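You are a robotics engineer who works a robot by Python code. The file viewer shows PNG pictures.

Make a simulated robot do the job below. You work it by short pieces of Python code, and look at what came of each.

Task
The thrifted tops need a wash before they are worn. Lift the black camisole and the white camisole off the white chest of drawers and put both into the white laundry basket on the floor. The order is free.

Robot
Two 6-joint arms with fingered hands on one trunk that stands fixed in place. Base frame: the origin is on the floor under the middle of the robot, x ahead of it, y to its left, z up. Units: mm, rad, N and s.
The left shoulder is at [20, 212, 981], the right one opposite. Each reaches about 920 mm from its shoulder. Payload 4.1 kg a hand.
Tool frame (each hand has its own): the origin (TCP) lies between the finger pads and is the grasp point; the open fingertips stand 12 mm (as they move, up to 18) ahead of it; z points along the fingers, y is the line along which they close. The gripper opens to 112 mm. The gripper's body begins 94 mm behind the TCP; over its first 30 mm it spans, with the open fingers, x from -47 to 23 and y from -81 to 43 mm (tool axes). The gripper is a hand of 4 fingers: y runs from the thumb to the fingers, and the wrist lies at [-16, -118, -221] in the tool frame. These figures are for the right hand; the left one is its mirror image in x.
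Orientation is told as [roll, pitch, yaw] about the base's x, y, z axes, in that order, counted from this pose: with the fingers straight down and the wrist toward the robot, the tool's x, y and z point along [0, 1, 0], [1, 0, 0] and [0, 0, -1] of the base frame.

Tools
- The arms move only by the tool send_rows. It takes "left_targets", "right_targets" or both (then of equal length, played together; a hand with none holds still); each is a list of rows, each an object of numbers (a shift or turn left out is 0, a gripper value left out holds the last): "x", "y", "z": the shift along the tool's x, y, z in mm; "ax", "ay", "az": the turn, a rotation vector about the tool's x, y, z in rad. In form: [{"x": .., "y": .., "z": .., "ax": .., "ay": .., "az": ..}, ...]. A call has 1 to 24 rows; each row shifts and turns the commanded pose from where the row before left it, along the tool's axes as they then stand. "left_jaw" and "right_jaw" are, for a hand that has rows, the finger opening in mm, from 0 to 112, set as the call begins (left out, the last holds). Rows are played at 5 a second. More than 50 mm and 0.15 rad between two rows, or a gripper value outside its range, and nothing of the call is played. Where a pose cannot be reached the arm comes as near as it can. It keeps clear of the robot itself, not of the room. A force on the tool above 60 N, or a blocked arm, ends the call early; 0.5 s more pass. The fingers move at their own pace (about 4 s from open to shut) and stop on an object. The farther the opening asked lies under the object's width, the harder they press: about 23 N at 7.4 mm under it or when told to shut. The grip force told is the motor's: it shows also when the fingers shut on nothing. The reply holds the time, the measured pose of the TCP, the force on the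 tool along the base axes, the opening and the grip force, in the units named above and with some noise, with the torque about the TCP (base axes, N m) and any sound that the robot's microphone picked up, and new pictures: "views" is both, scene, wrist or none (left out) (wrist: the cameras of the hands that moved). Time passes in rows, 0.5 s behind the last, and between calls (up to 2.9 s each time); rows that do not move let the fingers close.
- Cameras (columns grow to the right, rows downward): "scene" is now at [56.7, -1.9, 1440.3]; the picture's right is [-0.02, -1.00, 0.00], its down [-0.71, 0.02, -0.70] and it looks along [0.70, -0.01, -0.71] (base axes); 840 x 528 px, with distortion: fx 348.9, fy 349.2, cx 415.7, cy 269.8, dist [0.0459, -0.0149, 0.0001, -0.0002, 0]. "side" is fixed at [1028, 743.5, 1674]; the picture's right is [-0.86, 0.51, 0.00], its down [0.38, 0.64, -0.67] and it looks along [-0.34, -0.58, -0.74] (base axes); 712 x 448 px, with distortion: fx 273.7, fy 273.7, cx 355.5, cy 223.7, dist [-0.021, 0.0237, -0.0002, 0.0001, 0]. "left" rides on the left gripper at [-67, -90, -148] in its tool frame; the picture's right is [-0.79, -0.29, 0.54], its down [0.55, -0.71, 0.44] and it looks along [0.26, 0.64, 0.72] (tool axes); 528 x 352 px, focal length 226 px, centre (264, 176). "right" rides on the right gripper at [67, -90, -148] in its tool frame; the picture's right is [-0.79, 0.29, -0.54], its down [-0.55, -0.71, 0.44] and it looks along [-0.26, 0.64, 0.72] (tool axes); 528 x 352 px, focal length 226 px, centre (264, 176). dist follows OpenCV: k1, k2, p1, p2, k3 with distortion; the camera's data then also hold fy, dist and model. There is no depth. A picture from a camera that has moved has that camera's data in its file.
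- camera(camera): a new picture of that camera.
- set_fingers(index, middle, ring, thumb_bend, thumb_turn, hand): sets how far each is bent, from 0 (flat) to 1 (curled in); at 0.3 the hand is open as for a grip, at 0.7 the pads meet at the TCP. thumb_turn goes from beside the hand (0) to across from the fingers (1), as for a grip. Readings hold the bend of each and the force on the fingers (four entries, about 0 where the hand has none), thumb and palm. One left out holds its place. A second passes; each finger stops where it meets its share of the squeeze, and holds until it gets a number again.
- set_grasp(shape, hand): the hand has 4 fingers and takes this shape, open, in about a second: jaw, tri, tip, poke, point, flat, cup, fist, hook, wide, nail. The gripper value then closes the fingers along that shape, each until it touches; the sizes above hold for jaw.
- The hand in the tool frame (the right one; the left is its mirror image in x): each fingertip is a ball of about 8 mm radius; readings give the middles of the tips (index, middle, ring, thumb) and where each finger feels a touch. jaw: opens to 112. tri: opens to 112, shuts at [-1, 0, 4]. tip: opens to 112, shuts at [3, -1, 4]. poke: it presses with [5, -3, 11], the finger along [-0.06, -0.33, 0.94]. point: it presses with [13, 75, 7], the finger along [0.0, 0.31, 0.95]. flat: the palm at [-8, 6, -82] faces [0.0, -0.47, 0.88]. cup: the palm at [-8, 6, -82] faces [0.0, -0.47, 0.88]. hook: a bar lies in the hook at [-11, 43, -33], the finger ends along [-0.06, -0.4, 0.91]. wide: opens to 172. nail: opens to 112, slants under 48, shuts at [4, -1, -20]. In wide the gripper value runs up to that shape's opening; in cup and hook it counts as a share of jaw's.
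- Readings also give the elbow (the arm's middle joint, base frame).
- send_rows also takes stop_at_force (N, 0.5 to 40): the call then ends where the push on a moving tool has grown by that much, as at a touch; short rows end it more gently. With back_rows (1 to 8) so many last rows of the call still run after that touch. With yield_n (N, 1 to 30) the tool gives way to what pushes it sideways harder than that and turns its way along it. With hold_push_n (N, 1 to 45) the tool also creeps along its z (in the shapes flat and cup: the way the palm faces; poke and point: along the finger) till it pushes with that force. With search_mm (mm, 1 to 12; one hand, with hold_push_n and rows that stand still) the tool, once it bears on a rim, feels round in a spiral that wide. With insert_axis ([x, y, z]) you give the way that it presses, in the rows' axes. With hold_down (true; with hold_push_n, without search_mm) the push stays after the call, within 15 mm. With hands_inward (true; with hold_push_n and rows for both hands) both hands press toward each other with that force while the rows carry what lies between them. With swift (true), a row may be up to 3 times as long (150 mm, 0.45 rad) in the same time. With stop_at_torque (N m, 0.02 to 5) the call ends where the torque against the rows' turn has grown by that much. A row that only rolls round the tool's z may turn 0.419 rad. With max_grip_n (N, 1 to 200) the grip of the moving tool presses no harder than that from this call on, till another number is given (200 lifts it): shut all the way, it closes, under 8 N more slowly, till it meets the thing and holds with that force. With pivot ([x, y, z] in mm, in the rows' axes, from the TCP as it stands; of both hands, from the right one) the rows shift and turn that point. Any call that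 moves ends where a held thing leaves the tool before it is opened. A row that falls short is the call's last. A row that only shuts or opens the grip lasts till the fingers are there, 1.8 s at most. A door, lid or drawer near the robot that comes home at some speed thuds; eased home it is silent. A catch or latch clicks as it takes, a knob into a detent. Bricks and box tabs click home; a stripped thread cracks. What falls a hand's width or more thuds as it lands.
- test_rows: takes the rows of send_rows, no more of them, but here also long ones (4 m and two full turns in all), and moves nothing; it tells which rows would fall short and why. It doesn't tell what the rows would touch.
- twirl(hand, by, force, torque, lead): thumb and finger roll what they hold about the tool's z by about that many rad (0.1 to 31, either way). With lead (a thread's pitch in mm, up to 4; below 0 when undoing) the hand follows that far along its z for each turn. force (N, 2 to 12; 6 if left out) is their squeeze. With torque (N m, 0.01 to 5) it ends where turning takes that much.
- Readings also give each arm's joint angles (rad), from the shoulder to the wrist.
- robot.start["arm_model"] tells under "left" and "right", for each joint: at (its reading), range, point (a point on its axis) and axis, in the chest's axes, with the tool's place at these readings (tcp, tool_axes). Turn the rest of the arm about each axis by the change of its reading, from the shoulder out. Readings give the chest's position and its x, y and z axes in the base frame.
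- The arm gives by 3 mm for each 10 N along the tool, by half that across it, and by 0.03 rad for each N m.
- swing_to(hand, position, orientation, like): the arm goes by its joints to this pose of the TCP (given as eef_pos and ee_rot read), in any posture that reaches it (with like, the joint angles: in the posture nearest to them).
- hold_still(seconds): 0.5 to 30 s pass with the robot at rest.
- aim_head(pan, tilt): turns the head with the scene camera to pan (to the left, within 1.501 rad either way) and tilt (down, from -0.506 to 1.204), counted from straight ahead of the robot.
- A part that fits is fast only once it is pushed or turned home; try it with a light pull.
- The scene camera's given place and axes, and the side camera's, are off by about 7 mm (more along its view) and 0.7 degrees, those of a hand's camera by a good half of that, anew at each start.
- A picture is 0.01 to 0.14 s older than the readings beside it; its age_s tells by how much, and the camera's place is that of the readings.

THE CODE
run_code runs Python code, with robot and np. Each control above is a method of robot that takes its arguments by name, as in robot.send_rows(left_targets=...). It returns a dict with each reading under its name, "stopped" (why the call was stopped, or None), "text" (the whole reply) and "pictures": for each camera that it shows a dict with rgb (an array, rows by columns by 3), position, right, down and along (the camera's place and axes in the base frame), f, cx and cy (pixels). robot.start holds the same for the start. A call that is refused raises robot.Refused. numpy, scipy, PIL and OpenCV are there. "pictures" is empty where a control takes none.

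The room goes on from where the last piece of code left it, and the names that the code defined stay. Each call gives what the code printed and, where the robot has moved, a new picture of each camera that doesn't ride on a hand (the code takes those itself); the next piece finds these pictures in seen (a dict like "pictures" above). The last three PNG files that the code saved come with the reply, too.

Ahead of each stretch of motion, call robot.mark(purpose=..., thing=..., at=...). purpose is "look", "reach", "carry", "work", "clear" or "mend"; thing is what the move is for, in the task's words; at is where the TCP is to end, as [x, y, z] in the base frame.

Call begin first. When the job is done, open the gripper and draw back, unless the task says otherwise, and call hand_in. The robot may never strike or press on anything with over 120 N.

Request:
begin()

```text
The code runs in /workdir/runs/start0.
clock: 0.0
left_eef_pos: [451.2, 103.7, 1196.9]
left_ee_rot: [-0.001, 0.001, -0.219]
left_ft_force: [1.0, 0.0, -0.6]
left_torque: [0.01, -0.01, 0.03]
left_width: 111.6
left_finger_force: 0.1
left_shape: jaw
left_bend: [0.3, 0.3, 0.3, 0.3, 0.97]
left_finger forces: [0.1, 0.1, 0.1, 0.0, 0.0, 0.0]
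left_fingertips: [[-12.1, 62.5, 4.2], [11.3, 64.3, 4.4], [34.6, 63.8, 0.2], [0.1, -64.1, 2.1]]
left_joint angles: [-0.719, 0.148, 0.0, 1.587, -0.602, 1.084, 0.586]
left_elbow: [91.6, 277.8, 1344.0]
right_eef_pos: [333.7, -206.1, 1270.7]
right_ee_rot: [0.002, -0.002, -0.217]
right_ft_force: [0.4, 0.2, 0.0]
right_torque: [0.01, 0.02, 0.01]
right_width: 111.6
right_finger_force: 0.0
right_shape: jaw
right_bend: [0.3, 0.3, 0.3, 0.3, 0.97]
right_finger forces: [0.0, 0.1, 0.0, 0.1, 0.0, 0.1]
right_fingertips: [[11.9, 62.8, 3.9], [-10.6, 63.7, 4.7], [-34.1, 63.4, 0.3], [1.4, -64.1, 2.2]]
right_joint angles: [-0.935, -0.11, 0.0, 1.604, -0.787, 1.592, 0.993]
right_elbow: [17.4, -342.4, 1333.0]
chest position: [-0.5, 1.2, 980.9]
chest axes: [[1.0, 0.0, 0.0], [0.0, 1.0, 0.0], [0.0, 0.0, 1.0]]
head pan, tilt: [-0.021, 0.792]
at 0 s; pictures: scene, side
```

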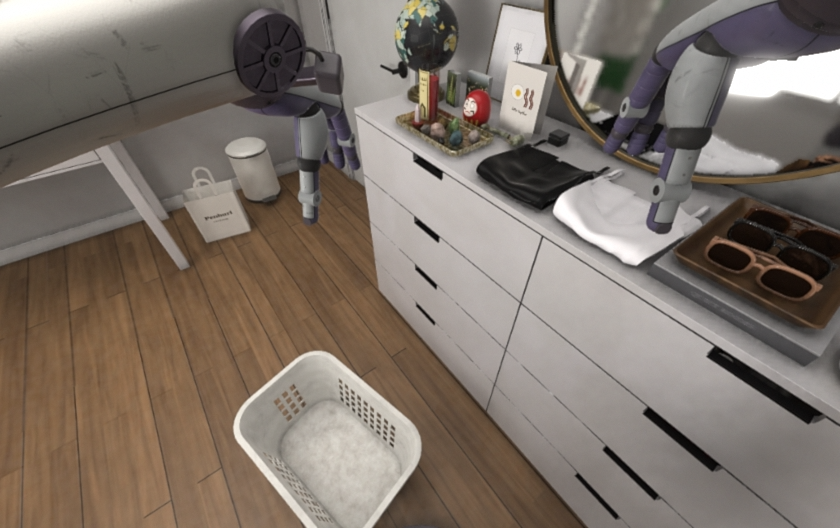

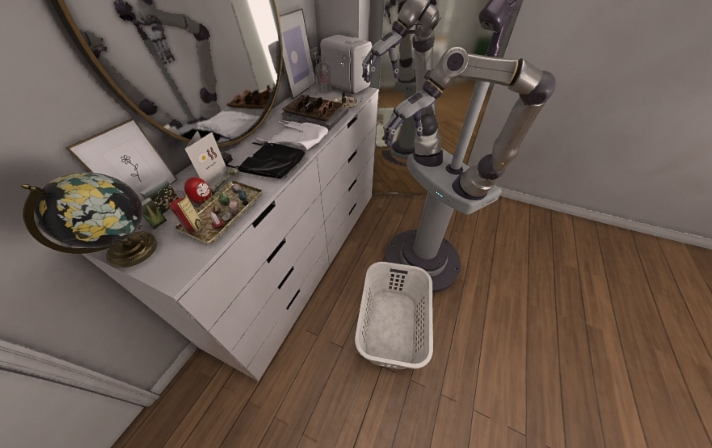

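```python
from PIL import Image
import cv2, json
print(robot.start.keys())
print(robot.start['arm_model'])
P={}
for c in ['scene','side','left','right']:
    r=robot.camera(camera=c)
    p=r['pictures'][c]; P[c]=p
    print(c,{k:v for k,v in p.items() if k!='rgb'})
def crop(p,box,s,name):
    im=Image.fromarray(p['rgb']).crop(box); im=im.resize((im.width*s,im.height*s),Image.BICUBIC); im.save(name)
crop(P['scene'],(450,100,750,300),4,'a.png')
crop(P['side'],(210,90,370,200),7,'b.png')
crop(P['right'],(0,0,528,352),2,'c.png')
```

```text
dict_keys(['stopped', 'text', 'clock', 'left_eef_pos', 'left_ee_rot', 'left_ft_force', 'left_torque', 'left_width', 'left_finger_force', 'left_shape', 'left_bend', 'left_finger forces', 'left_fingertips', 'left_joint angles', 'left_elbow', 'right_eef_pos', 'right_ee_rot', 'right_ft_force', 'right_torque', 'right_width', 'right_finger_force', 'right_shape', 'right_bend', 'right_finger forces', 'right_fingertips', 'right_joint angles', 'right_elbow', 'chest position', 'chest axes', 'head pan, tilt', 'pictures', 'arm_model'])
{'left': {'at': [-0.71873, 0.1487, 0.0, 1.58563, -0.60127, 1.08298, 0.58591], 'range': [[-2.25147, 2.25147], [-1.46608, 2.05949], [0.0, 0.0], [0.03491, 2.56563], [-2.86234, 2.86234], [-2.00713, 2.00713], [-3.00197, 3.00197]], 'point': [[20.0, 156.6, -151.4], [20.0, 211.9, 0.0], [32.4, 239.6, 107.5], [88.5, 280.0, 361.3], [159.7, 228.8, 402.6], [339.8, 146.5, 436.7], [381.0, 137.2, 380.9]], 'axis': [[0.0, 0.3429, 0.9394], [0.6584, 0.707, -0.2581], [0.0, 0.0, 0.0], [0.6584, 0.707, -0.2581], [-0.7426, 0.6661, -0.0699], [0.6122, 0.7174, 0.3324], [-0.5879, 0.1319, 0.7981]], 'slides': [False, False, False, False, False, False, False], 'tcp': [451.7, 104.4, 215.5], 'tool_axes': [[0.2178, 0.976, -0.0009], [0.976, -0.2178, 0.0008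], [0.0006, -0.0011, -1.0]]}, 'right': {'at': [-0.93462, -0.10978, 0.0, 1.60431, -0.78679, 1.59104, 0.99362], 'range': [[-2.25147, 2.25147], [-1.46608, 2.05949], [0.0, 0.0], [0.03491, 2.56563], [-2.86234, 2.86234], [-2.00713, 2.00713], [-3.00197, 3.00197]], 'point': [[20.0, -156.6, -151.4], [20.0, -211.9, 0.0], [12.7, -259.2, 100.9], [17.2, -343.7, 350.0], [68.8, -292.8, 414.4], [215.5, -196.3, 512.2], [256.7, -205.2, 456.3]], 'axis': [[0.0, 0.3429, -0.9394], [-0.8044, 0.5581, 0.2037], [0.0, 0.0, 0.0], [-0.8044, 0.5581, 0.2037], [0.5924, 0.7273, 0.3465], [-0.536, 0.6769, -0.5046], [0.5894, -0.1278, -0.7976]], 'slides': [False, False, False, False, False, False, False], 'tcp': [334.9, -205.2, 291.0], 'tool_axes': [[0.214, 0.9768, 0.0016], [0.9768, -0.214, 0.0017], [0.002, 0.0012, -1.0]]}}
scene {'position': array([  56.7,   -1.9, 1440.3]), 'right': array([-0.0211, -0.9998,  0.    ]), 'down': array([-0.7118,  0.0151, -0.7022]), 'along': array([ 0.7021, -0.0148, -0.712 ]), 'f': 348.9, 'cx': 415.7, 'cy': 269.8, 'fy': 349.2, 'dist': array([ 0.0459, -0.0149,  0.0001, -0.0002,  0.    ]), 'model': 'radial', 'age_s': 0.036}
side {'position': array([1028. ,  743.5, 1674. ]), 'right': array([-0.8615,  0.5077,  0.    ]), 'down': array([ 0.375 ,  0.6363, -0.6742]), 'along': array([-0.3423, -0.5808, -0.7385]), 'f': 273.7, 'cx': 355.5, 'cy': 223.7, 'fy': 273.7, 'dist': array([-0.021 ,  0.0237, -0.0002,  0.0001,  0.    ]), 'model': 'radial', 'age_s': 0.043}
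left {'position': array([ 348.7,   59.5, 1343.3]), 'right': array([-0.4513, -0.7124, -0.5373]), 'down': array([-0.574 ,  0.6929, -0.4365]), 'along': array([ 0.6833,  0.1114, -0.7216]), 'f': 226.5, 'cx': 264.0, 'cy': 176.0, 'age_s': 0.014}
right {'position': array([ 260.8, -120. , 1419. ]), 'right': array([ 0.1089, -0.8361,  0.5377]), 'down': array([-0.811 , -0.3876, -0.4384]), 'along': array([ 0.5749, -0.3884, -0.7202]), 'f': 226.5, 'cx': 264.0, 'cy': 176.0, 'age_s': 0.046}
at 0 s; pictures: a.png, b.png, c.png
```

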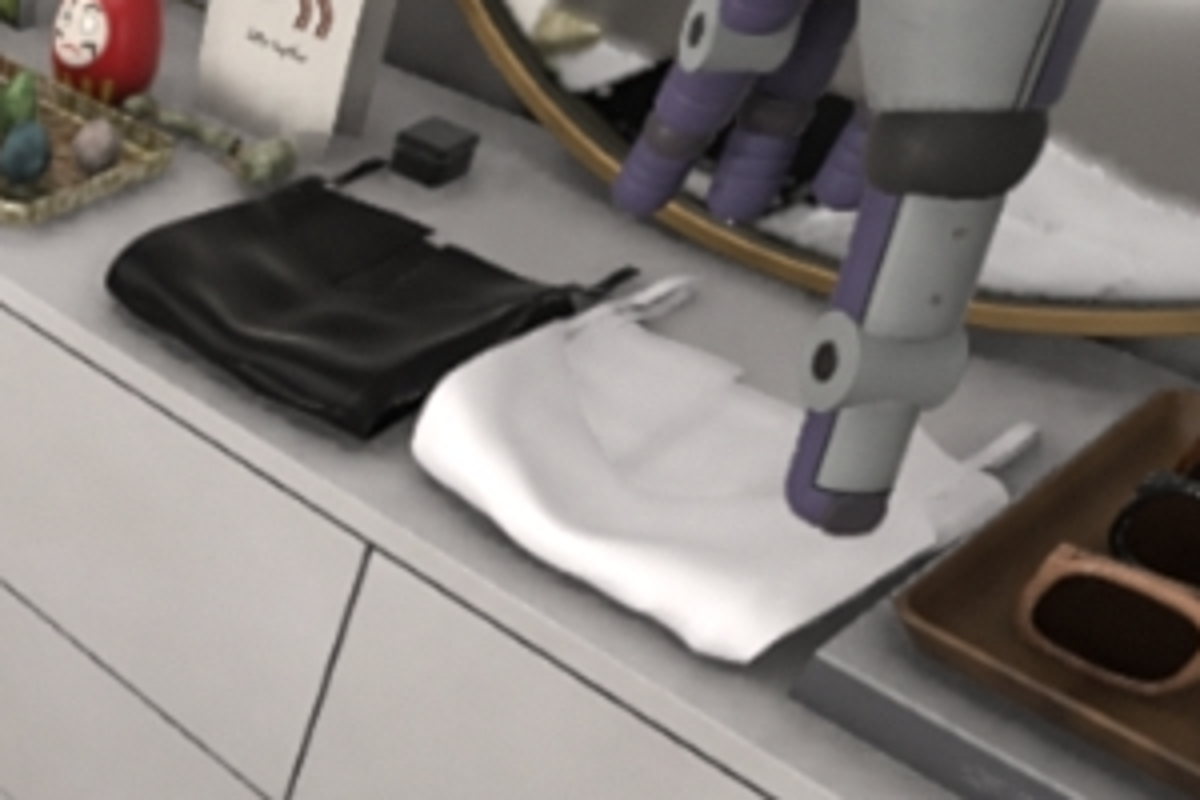

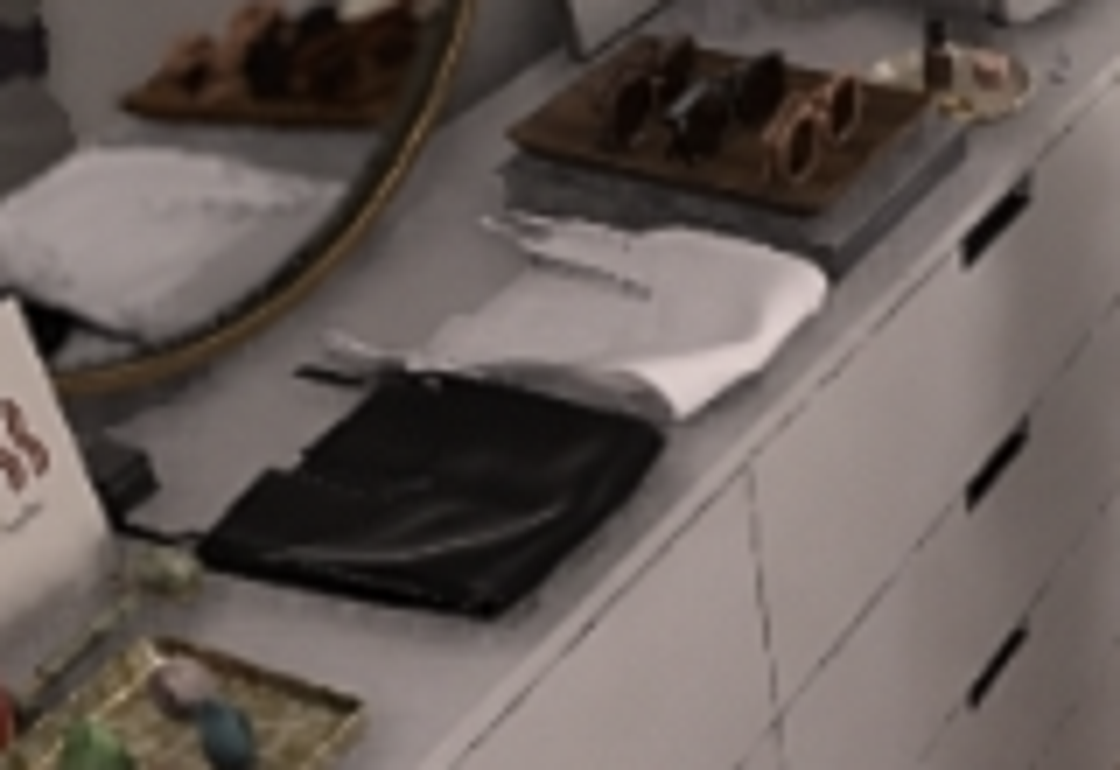

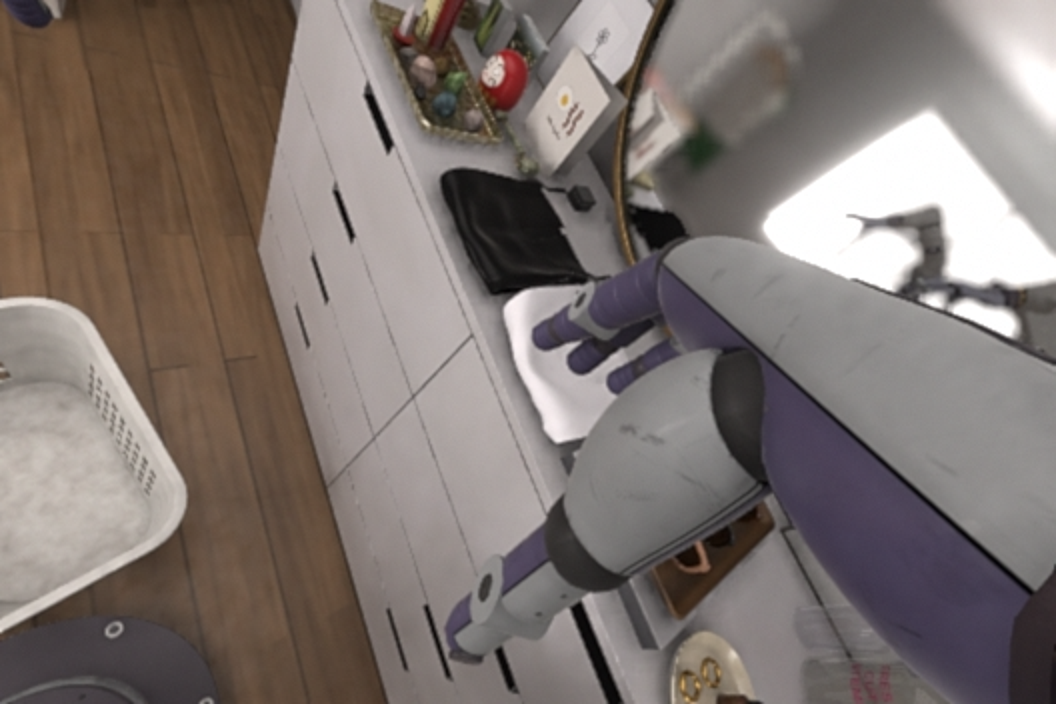

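```python
def ray(p,u,v):
    K=np.array([[p['f'],0,p['cx']],[0,p.get('fy',p['f']),p['cy']],[0,0,1]])
    d=np.array(p.get('dist',np.zeros(5)),float)
    x,y=cv2.undistortPoints(np.array([[[u,v]]],float),K,d)[0,0]
    r=x*p['right']+y*p['down']+p['along']
    return np.array(p['position'],float), r/np.linalg.norm(r)
def tri(*obs):
    A=np.zeros((3,3));b=np.zeros(3);rs=[]
    for p,u,v in obs:
        o,d=ray(p,u,v);M=np.eye(3)-np.outer(d,d);A+=M;b+=M@o;rs.append((o,M))
    X=np.linalg.solve(A,b)
    return X.round(1),[round(float(np.linalg.norm(M@(X-o))),1) for o,M in rs]
def onz(p,u,v,z):
    o,d=ray(p,u,v);return (o+d*(z-o[2])/d[2]).round(1)
def proj(p,X):
    X=np.atleast_2d(np.array(X,float))-p['position']
    c=np.stack([X@p['right'],X@p['down'],X@p['along']],1)
    K=np.array([[p['f'],0,p['cx']],[0,p.get('fy',p['f']),p['cy']],[0,0,1]])
    uv,_=cv2.projectPoints(c,np.zeros(3),np.zeros(3),K,np.array(p.get('dist',np.zeros(5)),float))
    return uv[:,0]
S=lambda u,v:(P['scene'],450+(u+.5)/4-.5,100+(v+.5)/4-.5)
D=lambda u,v:(P['side'],210+(u+.5)/7-.5,90+(v+.5)/7-.5)
Rr=lambda u,v:(P['right'],(u+.5)/2-.5,(v+.5)/2-.5)
print('drawer split top',tri(S(371,547),D(748,462),Rr(472,335)))
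print('black near corner',tri(S(365,436),D(664,440),Rr(494,294)))
print('black far corner',tri(S(108,285),D(495,612),Rr(444,176)))
print('black back far',tri(S(315,178),D(200,550),Rr(540,183)))
print('black strap near',tri(S(635,270),D(298,372)))
print('white corner far',tri(S(415,450),D(680,417),Rr(505,310)))
print('white corner near',tri(S(745,662),D(825,285),Rr(556,442)))
print('white strap',tri(S(1035,430),D(484,218)))
print('white strap2',tri(S(692,283),D(326,338)))
print('box',tri(S(435,135),D(115,460),Rr(582,196)))
print('book corner',tri(S(820,655),D(835,250)))
crop(P['scene'],(200,320,460,528),4,'a.png')
crop(P['side'],(330,230,480,390),6,'b.png')
crop(P['left'],(0,0,528,352),2,'c.png')
```

```text
drawer split top (array([ 629.5, -286.5,  949.5]), [4.6, 1.9, 6.0])
black near corner (array([ 684. , -290.8,  982.5]), [4.8, 1.0, 5.3])
black far corner (array([ 841.9, -172. ,  987.8]), [3.4, 1.5, 3.0])
black back far (array([ 973.5, -331. ,  985. ]), [8.5, 5.4, 4.7])
black strap near (array([ 863.7, -507.1,  978.8]), [4.1, 4.1])
white corner far (array([ 665. , -310.6,  984.4]), [6.3, 1.8, 5.6])
white corner near (array([ 505.7, -414.3,  981.9]), [4.6, 2.1, 6.3])
white strap (array([ 681.4, -645.7,  981.5]), [4.5, 4.5])
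white strap2 (array([ 836. , -528.6,  985.1]), [3.8, 3.8])
box (array([ 995.2, -415.8, 1002.4]), [9.5, 1.1, 9.5])
book corner (array([ 493. , -429.2, 1001.6]), [3.2, 3.2])
at 0 s; pictures: a.png, b.png, c.png
```

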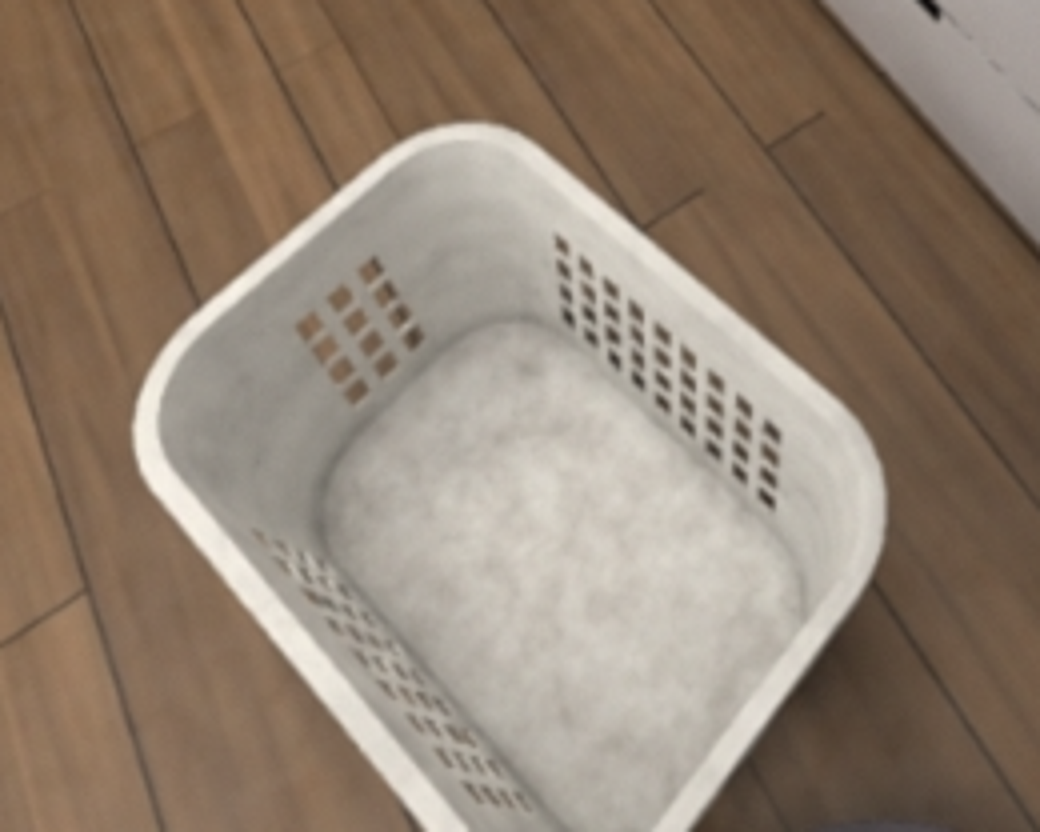

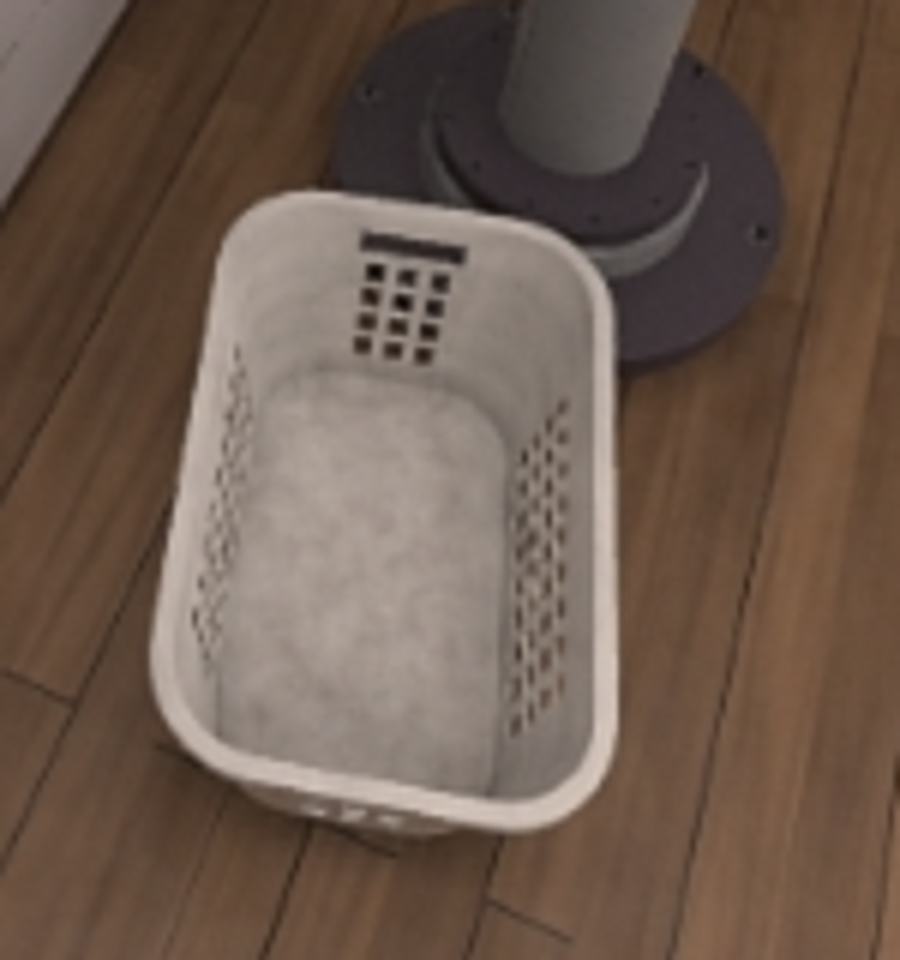

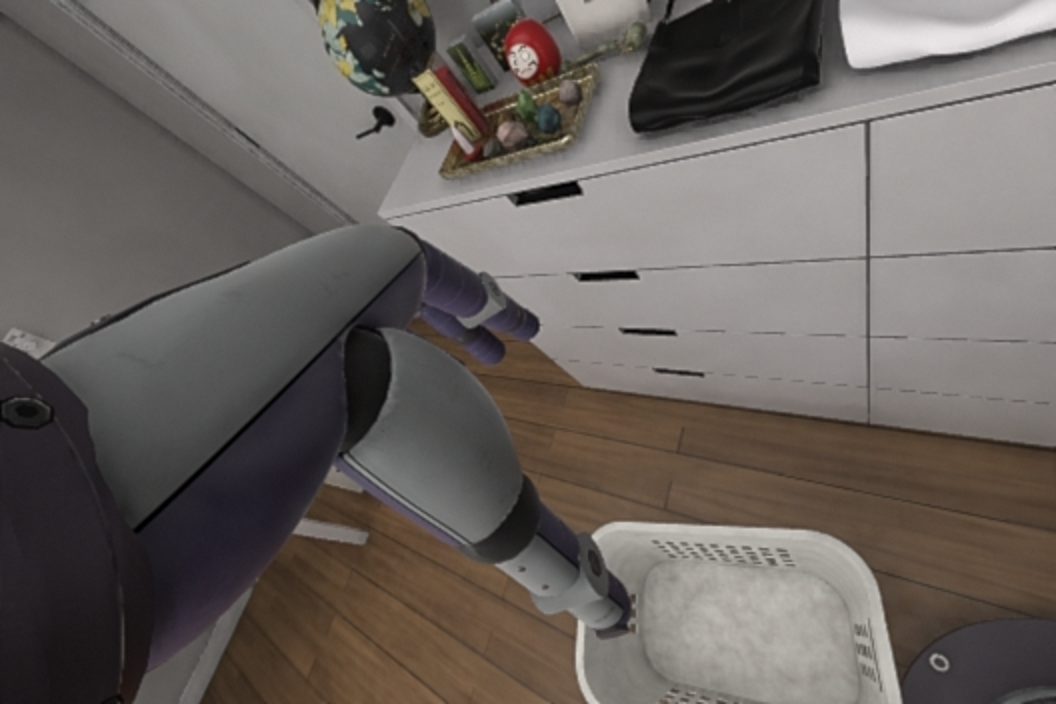

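```python
L=lambda u,v:(P['left'],(u+.5)/2-.5,(v+.5)/2-.5)
S2=lambda u,v:(P['scene'],200+(u+.5)/4-.5,320+(v+.5)/4-.5)
D2=lambda u,v:(P['side'],330+(u+.5)/6-.5,230+(v+.5)/6-.5)
print('split',tri(S(371,547),D(748,462),Rr(472,335),L(868,122)))
print('split floor',tri((P['scene'],486,411),Rr(329,486),L(869,424)))
print('corner',tri((P['scene'],355,109),(P['side'],177,301),L(379,212)))
print('black far',tri(S(108,285),D(495,612),Rr(444,176),L(634,128)))
def rect(p,z,x0,x1,y0,y1,s=1.0,grid=50):
    # picture: up = +x, right = -y
    xs=np.arange(x1,x0,-1/s); ys=np.arange(y1,y0,-1/s)
    Y,X=np.meshgrid(ys,xs)
    pts=np.stack([X.ravel(),Y.ravel(),np.full(X.size,z)],1)
    c=pts-p['position']; c=np.stack([c@p['right'],c@p['down'],c@p['along']],1)
    x=c[:,0]/c[:,2];y=c[:,1]/c[:,2];k=p.get('dist',np.zeros(5));r2=x*x+y*y;f=1+k[0]*r2+k[1]*r2*r2
    u=x*f*p['f']+p['cx'];v=y*f*p.get('fy',p['f'])+p['cy'];u[c[:,2]<=0]=-10
    im=cv2.remap(np.ascontiguousarray(p['rgb']),u.reshape(X.shape).astype('f4'),v.reshape(X.shape).astype('f4'),cv2.INTER_CUBIC)
    ov=im.copy()
    for gx in range(int(np.ceil(x0/grid)*grid),x1,grid):
        r=int((x1-gx)*s);cv2.line(ov,(0,r),(im.shape[1],r),(0,255,255),1)
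    for gy in range(int(np.ceil(y0/grid)*grid),y1,grid):
        r=int((y1-gy)*s);cv2.line(ov,(r,0),(r,im.shape[0]),(0,255,255),1)
    im=cv2.addWeighted(im,.75,ov,.25,0)
    for gx in range(int(np.ceil(x0/100)*100),x1,100):
        cv2.putText(im,str(gx),(2,int((x1-gx)*s)),0,.4,(255,255,0),1)
    for gy in range(int(np.ceil(y0/100)*100),y1,100):
        cv2.putText(im,str(gy),(int((y1-gy)*s),12),0,.4,(255,255,0),1)
    return im
ims=[rect(P[c],975,400,1100,-720,-20,1) for c in ['scene','side','right','left']]
Image.fromarray(np.vstack([np.hstack(ims[:2]),np.hstack(ims[2:])])).save('a.png')
ims=[rect(P[c],300,150,850,-150,550,1) for c in ['scene','side','right','left']]
Image.fromarray(np.vstack([np.hstack(ims[:2]),np.hstack(ims[2:])])).save('b.png')
```

```text
split (array([ 629.8, -285.6,  948.2]), [5.5, 2.8, 5.4, 4.3])
split floor (array([ 620.9, -284.2,   69.9]), [6.6, 3.7, 8.0])
corner (array([1280.6,  180.9,  968.4]), [7.1, 5.4, 2.1])
black far (array([ 841.9, -170.9,  986.6]), [4.2, 0.5, 3.5, 4.6])
at 0 s; pictures: a.png, b.png
```

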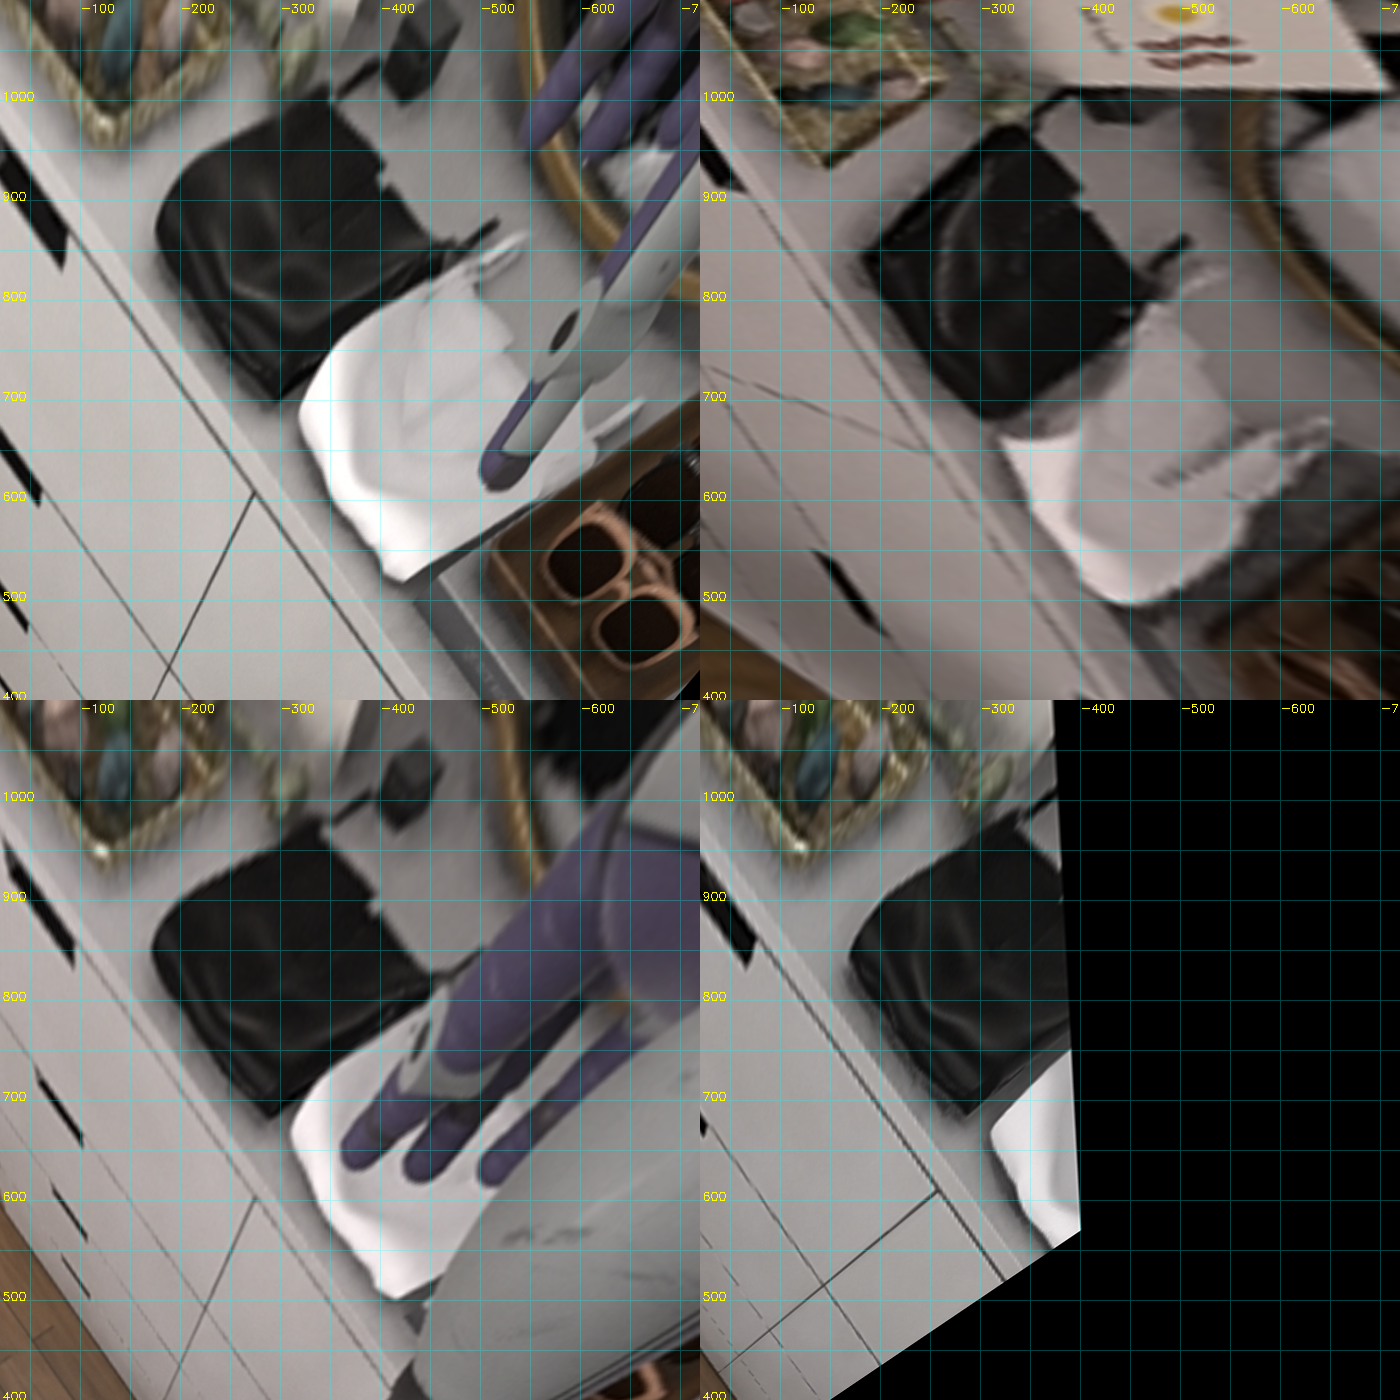

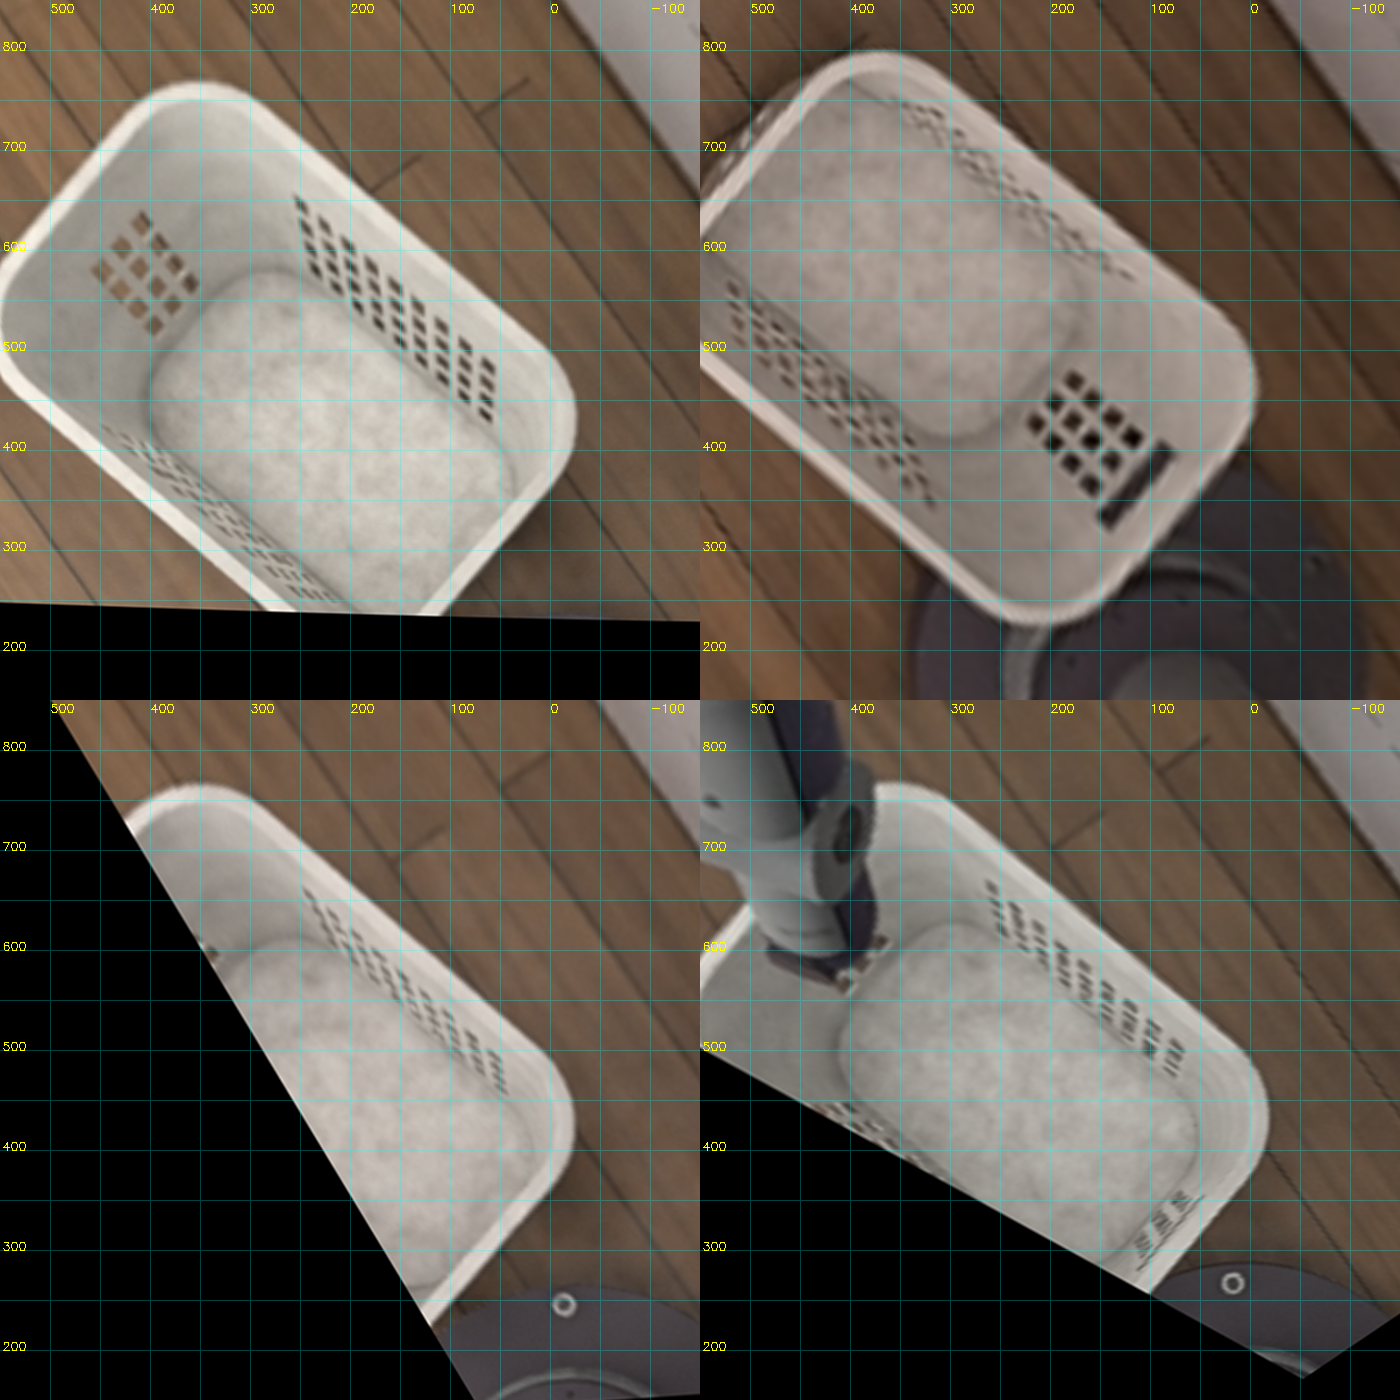

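```python
from scipy.spatial.transform import Rotation as Ro, Slerp
from scipy.optimize import least_squares
R0=np.array([[0,1,0],[1,0,0],[0,0,-1.]]).T
def RM(rpy): return Ro.from_euler('xyz',rpy).as_matrix()@R0
def pose(r,h): return np.array(r[h+'_eef_pos'],float),RM(r[h+'_ee_rot'])
def rows_from(poses):
    out=[]
    for (p0,Ra),(p1,Rb) in zip(poses[:-1],poses[1:]):
        d=Ra.T@(p1-p0);w=Ro.from_matrix(Ra.T@Rb).as_rotvec()
        out.append(dict(zip(['x','y','z','ax','ay','az'],map(float,[*d,*w]))))
    return out
AM=robot.start['arm_model'];CH=np.array(robot.start['chest position'])
def fk(h,q):
    m=AM[h];Rc=np.eye(3);t=np.zeros(3);pts=[]
    for i in range(7):
        pt=np.array(m['point'][i]);pts.append(Rc@pt+t+CH)
        a=np.array(m['axis'][i]);Ri=Ro.from_rotvec(a*(q[i]-m['at'][i])).as_matrix()
        t=Rc@(pt-Ri@pt)+t;Rc=Rc@Ri
    return Rc@np.array(m['tcp'])+t+CH,Rc@np.array(m['tool_axes']).T,np.array(pts)
def ik(h,p,Rt,q0):
    idx=[0,1,3,4,5,6];rg=np.array(AM[h]['range'])[idx]
    def f(x):
        q=np.zeros(7);q[idx]=x;a,b,_=fk(h,q)
        return np.r_[a-p,300*Ro.from_matrix(b@Rt.T).as_rotvec()]
    s=least_squares(f,np.clip(np.array(q0)[idx],rg[:,0]+1e-4,rg[:,1]-1e-4),bounds=(rg[:,0],rg[:,1]))
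    q=np.zeros(7);q[idx]=s.x;return q,np.linalg.norm(s.fun)
np.set_printoptions(suppress=True,precision=2,linewidth=150)
st=robot.start
W=[([610,-395,1080],[0,0,-.95]),([610,-395,980],[0,0,-.95]),([570,-330,1280],[0,0,-.8]),([480,-100,1200],[0,0,-.1]),([480,100,900],[0,0,.5]),([470,230,650],[0,0,.75]),([470,230,450],[0,0,.75]),([470,230,380],[0,0,.75]),([480,100,900],[0,0,.5]),([790,-262,1080],[0,0,-.7]),([790,-262,980],[0,0,-.7]),([790,-262,980],[0,0,-.95]),([720,-200,1250],[0,0,-.5])]
q=st['right_joint angles']
for p,e in W:
    q,err=ik('right',np.array(p,float),RM(e),q);pts=fk('right',q)[2]
    print(p,e,q,round(err,1),'elbow',pts[3].round(),'wrist',pts[5].round())
print(fk('left',st['left_joint angles'])[2])
t=robot.test_rows(right_targets=rows_from([pose(st,'right')]+[(np.array(p,float),RM(e)) for p,e in W]))
print(t['text'])
```

```text
[610, -395, 1080] [0, 0, -0.95] [-0.1   0.51  0.    1.27 -0.98  1.17  1.3 ] 0.0 elbow [ 233. -295. 1276.] wrist [ 528. -308. 1301.]
[610, -395, 980] [0, 0, -0.95] [-0.02  0.53  0.    1.58 -1.15  0.94  1.58] 0.0 elbow [ 238. -311. 1267.] wrist [ 528. -308. 1201.]
[570, -330, 1280] [0, 0, -0.8] [-0.38  0.66  0.    0.39 -0.94  1.71  0.75] 19.6 elbow [ 257. -216. 1270.] wrist [ 457. -253. 1485.]
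[480, -100, 1200] [0, 0, -0.1] [-0.74  0.26  0.    1.5  -0.76  1.21  0.94] 0.0 elbow [ 116. -248. 1340.] wrist [ 361. -105. 1421.]
[480, 100, 900] [0, 0, 0.5] [-0.61  0.66  0.    2.08 -1.79  0.32  1.74] 0.0 elbow [ 230. -165. 1287.] wrist [ 384.   29. 1121.]
[470, 230, 650] [0, 0, 0.75] [-0.53  1.35  0.    1.65 -2.74  0.34  2.44] 0.0 elbow [ 339.  -49. 1090.] wrist [395. 137. 871.]
[470, 230, 450] [0, 0, 0.75] [-0.41  1.85  0.    1.16 -2.86  0.34  2.44] 7.0 elbow [338. -33. 898.] wrist [395. 145. 674.]
[470, 230, 380] [0, 0, 0.75] [-0.36  2.06  0.    0.87 -2.86  0.26  2.38] 8.9 elbow [311. -37. 824.] wrist [394. 142. 609.]
[480, 100, 900] [0, 0, 0.5] [-0.61  0.66  0.    2.08 -1.79  0.32  1.74] 0.0 elbow [ 230. -165. 1287.] wrist [ 384.   29. 1121.]
[790, -262, 1080] [0, 0, -0.7] [-0.24  1.06  0.    0.4  -0.89  1.23  0.93] 56.6 elbow [ 352. -184. 1150.] wrist [ 623. -199. 1268.]
[790, -262, 980] [0, 0, -0.7] [-0.19  1.18  0.    0.4  -0.88  1.17  0.98] 28.0 elbow [ 371. -184. 1106.] wrist [ 655. -199. 1188.]
[790, -262, 980] [0, 0, -0.95] [-0.21  1.2   0.    0.41 -0.97  1.28  1.24] 41.8 elbow [ 372. -175. 1102.] wrist [ 657. -178. 1183.]
[720, -200, 1250] [0, 0, -0.5] [-0.44  0.85  0.    0.39 -0.85  1.39  0.73] 77.1 elbow [ 294. -164. 1230.] wrist [ 528. -162. 1412.]
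[[  19.5   157.8   829.5 ]
 [  19.5   213.1   980.9 ]
 [  31.84  240.85 1088.39]
 [  87.79  281.36 1342.21]
 [ 158.99  230.11 1383.46]
 [ 339.05  147.71 1417.5 ]
 [ 380.22  138.5  1361.66]]
right hand would fall short: row 3, 8, 10, 11, 12, 13 (row 3: the arm is stretched; short by 45.0 mm and 0.017 rad; no clear posture reaches the last pose from here)
right fingertips at the last pose, as now bent (base frame): [[782.0, -218.0, 1247.0], [772.0, -239.0, 1247.0], [761.0, -259.0, 1251.0], [665.0, -168.0, 1249.0]]
at 0 s; pictures: scene, side
```

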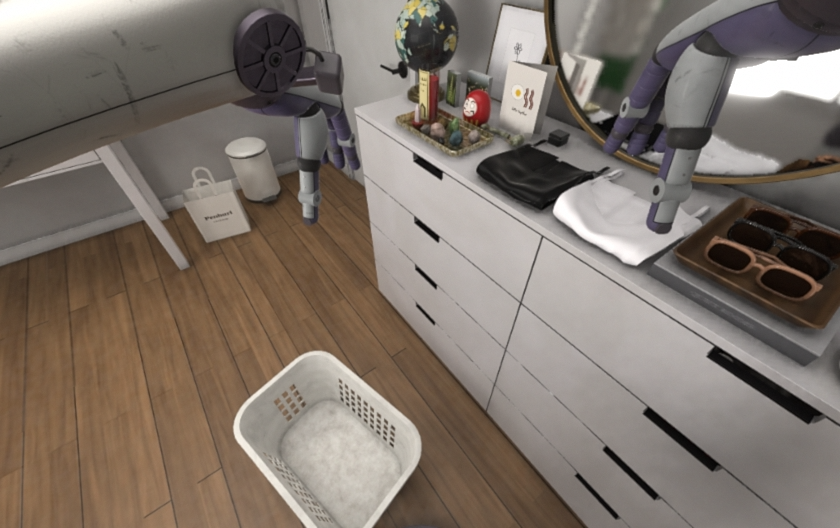

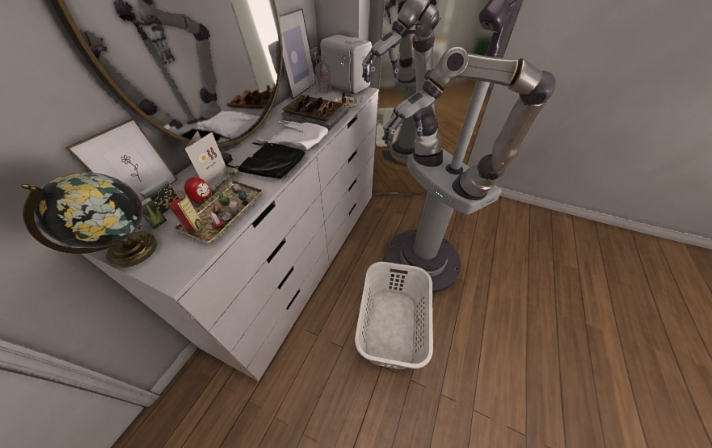

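```python
from scipy.interpolate import PchipInterpolator, CubicSpline
def path(wps,step=42,astep=0.12,ease=(True,True)):
    A=np.array([np.r_[p,e] for p,e in wps],float)
    def seg(a,b): return max(np.linalg.norm(b[:3]-a[:3])/step,Ro.from_matrix(RM(a[3:]).T@RM(b[3:])).magnitude()/astep)
    s=np.r_[0,np.cumsum([seg(a,b) for a,b in zip(A[:-1],A[1:])])]
    f=PchipInterpolator(s,A);u=np.linspace(0,s[-1],300);F=f(u)
    l=np.r_[0,np.cumsum([seg(a,b) for a,b in zip(F[:-1],F[1:])])]
    n=2
    while True:
        w=np.ones(n)
        for k,v in enumerate([.35,.7]):
            if ease[0] and k<n: w[k]=min(w[k],v)
            if ease[1] and k<n: w[-1-k]=min(w[-1-k],v)
        if w.sum()>=l[-1]:break
        n+=1
    t=np.r_[0,np.cumsum(w)]/w.sum()*l[-1]
    G=f(np.interp(t,l,u))
    return [(g[:3],RM(g[3:])) for g in G]
def cur(r,h='right'): return (np.array(r[h+'_eef_pos'],float),np.array(r[h+'_ee_rot'],float))
def show(r,h='right'):
    print('t',r['clock'],'stopped',r['stopped'])
    for k in r:
        if k.startswith(h) or 'sound' in k: print(' ',k,r[k])
def tn(t,n,z): return np.array([.813*t+.583*n,.583*t-.813*n,z])
g=tn(270,678,1050)
ps=path([cur(st),([540,-340,1160],[0,-.05,-.78]),(g,[0,-.06,-.95])])
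rows=rows_from(ps);print(len(rows));t=robot.test_rows(right_targets=rows);print(t['text'])
if 'fall short' not in t['text']:
    robot.mark(purpose='reach',thing='white camisole',at=[float(v) for v in tn(270,678,982)])
    r=robot.send_rows(right_targets=rows,views='both');show(r)
    Q=r['pictures'];crop(Q['right'],(0,0,528,352),2,'c.png');crop(Q['scene'],(450,100,750,300),4,'a.png');crop(Q['side'],(210,70,370,180),7,'b.png')
```

```text
12
every row is in reach
right fingertips at the last pose, as now bent (base frame): [[662.0, -437.0, 1051.0], [644.0, -451.0, 1051.0], [626.0, -464.0, 1055.0], [579.0, -341.0, 1045.0]]
t 3.0 stopped None
  right_eef_pos [616.1, -392.5, 1050.2]
  right_ee_rot [0.003, -0.06, -0.945]
  right_ft_force [0.1, 1.6, -0.2]
  right_torque [0.01, 0.0, 0.02]
  right_width 111.4
  right_finger_force 0.0
  right_shape jaw
  right_bend [0.3, 0.3, 0.3, 0.3, 0.97]
  right_finger forces [0.0, 0.1, 0.0, 0.0, 0.0, 0.0]
  right_fingertips [[11.9, 62.8, 3.9], [-10.6, 63.7, 4.7], [-34.1, 63.4, 0.3], [1.4, -64.1, 2.2]]
  right_joint angles [-0.089, 0.497, 0.0, 1.44, -1.112, 1.066, 1.468]
  right_elbow [225.8, -302.3, 1279.2]
  right joints allow a turn about the tool's z of [0.873, -1.745]
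Traceback (most recent call last):
  File "code5", line 32, in <module>
    Q=r['pictures'];crop(Q['right'],(0,0,528,352),2,'c.png');crop(Q['scene'],(450,100,750,300),4,'a.png');crop(Q['side'],(210,70,370,180),7,'b.png')
                                                                                                               ~^^^^^^^^
KeyError: 'side'
at 3 s; pictures: scene, side, c.png, a.png
```

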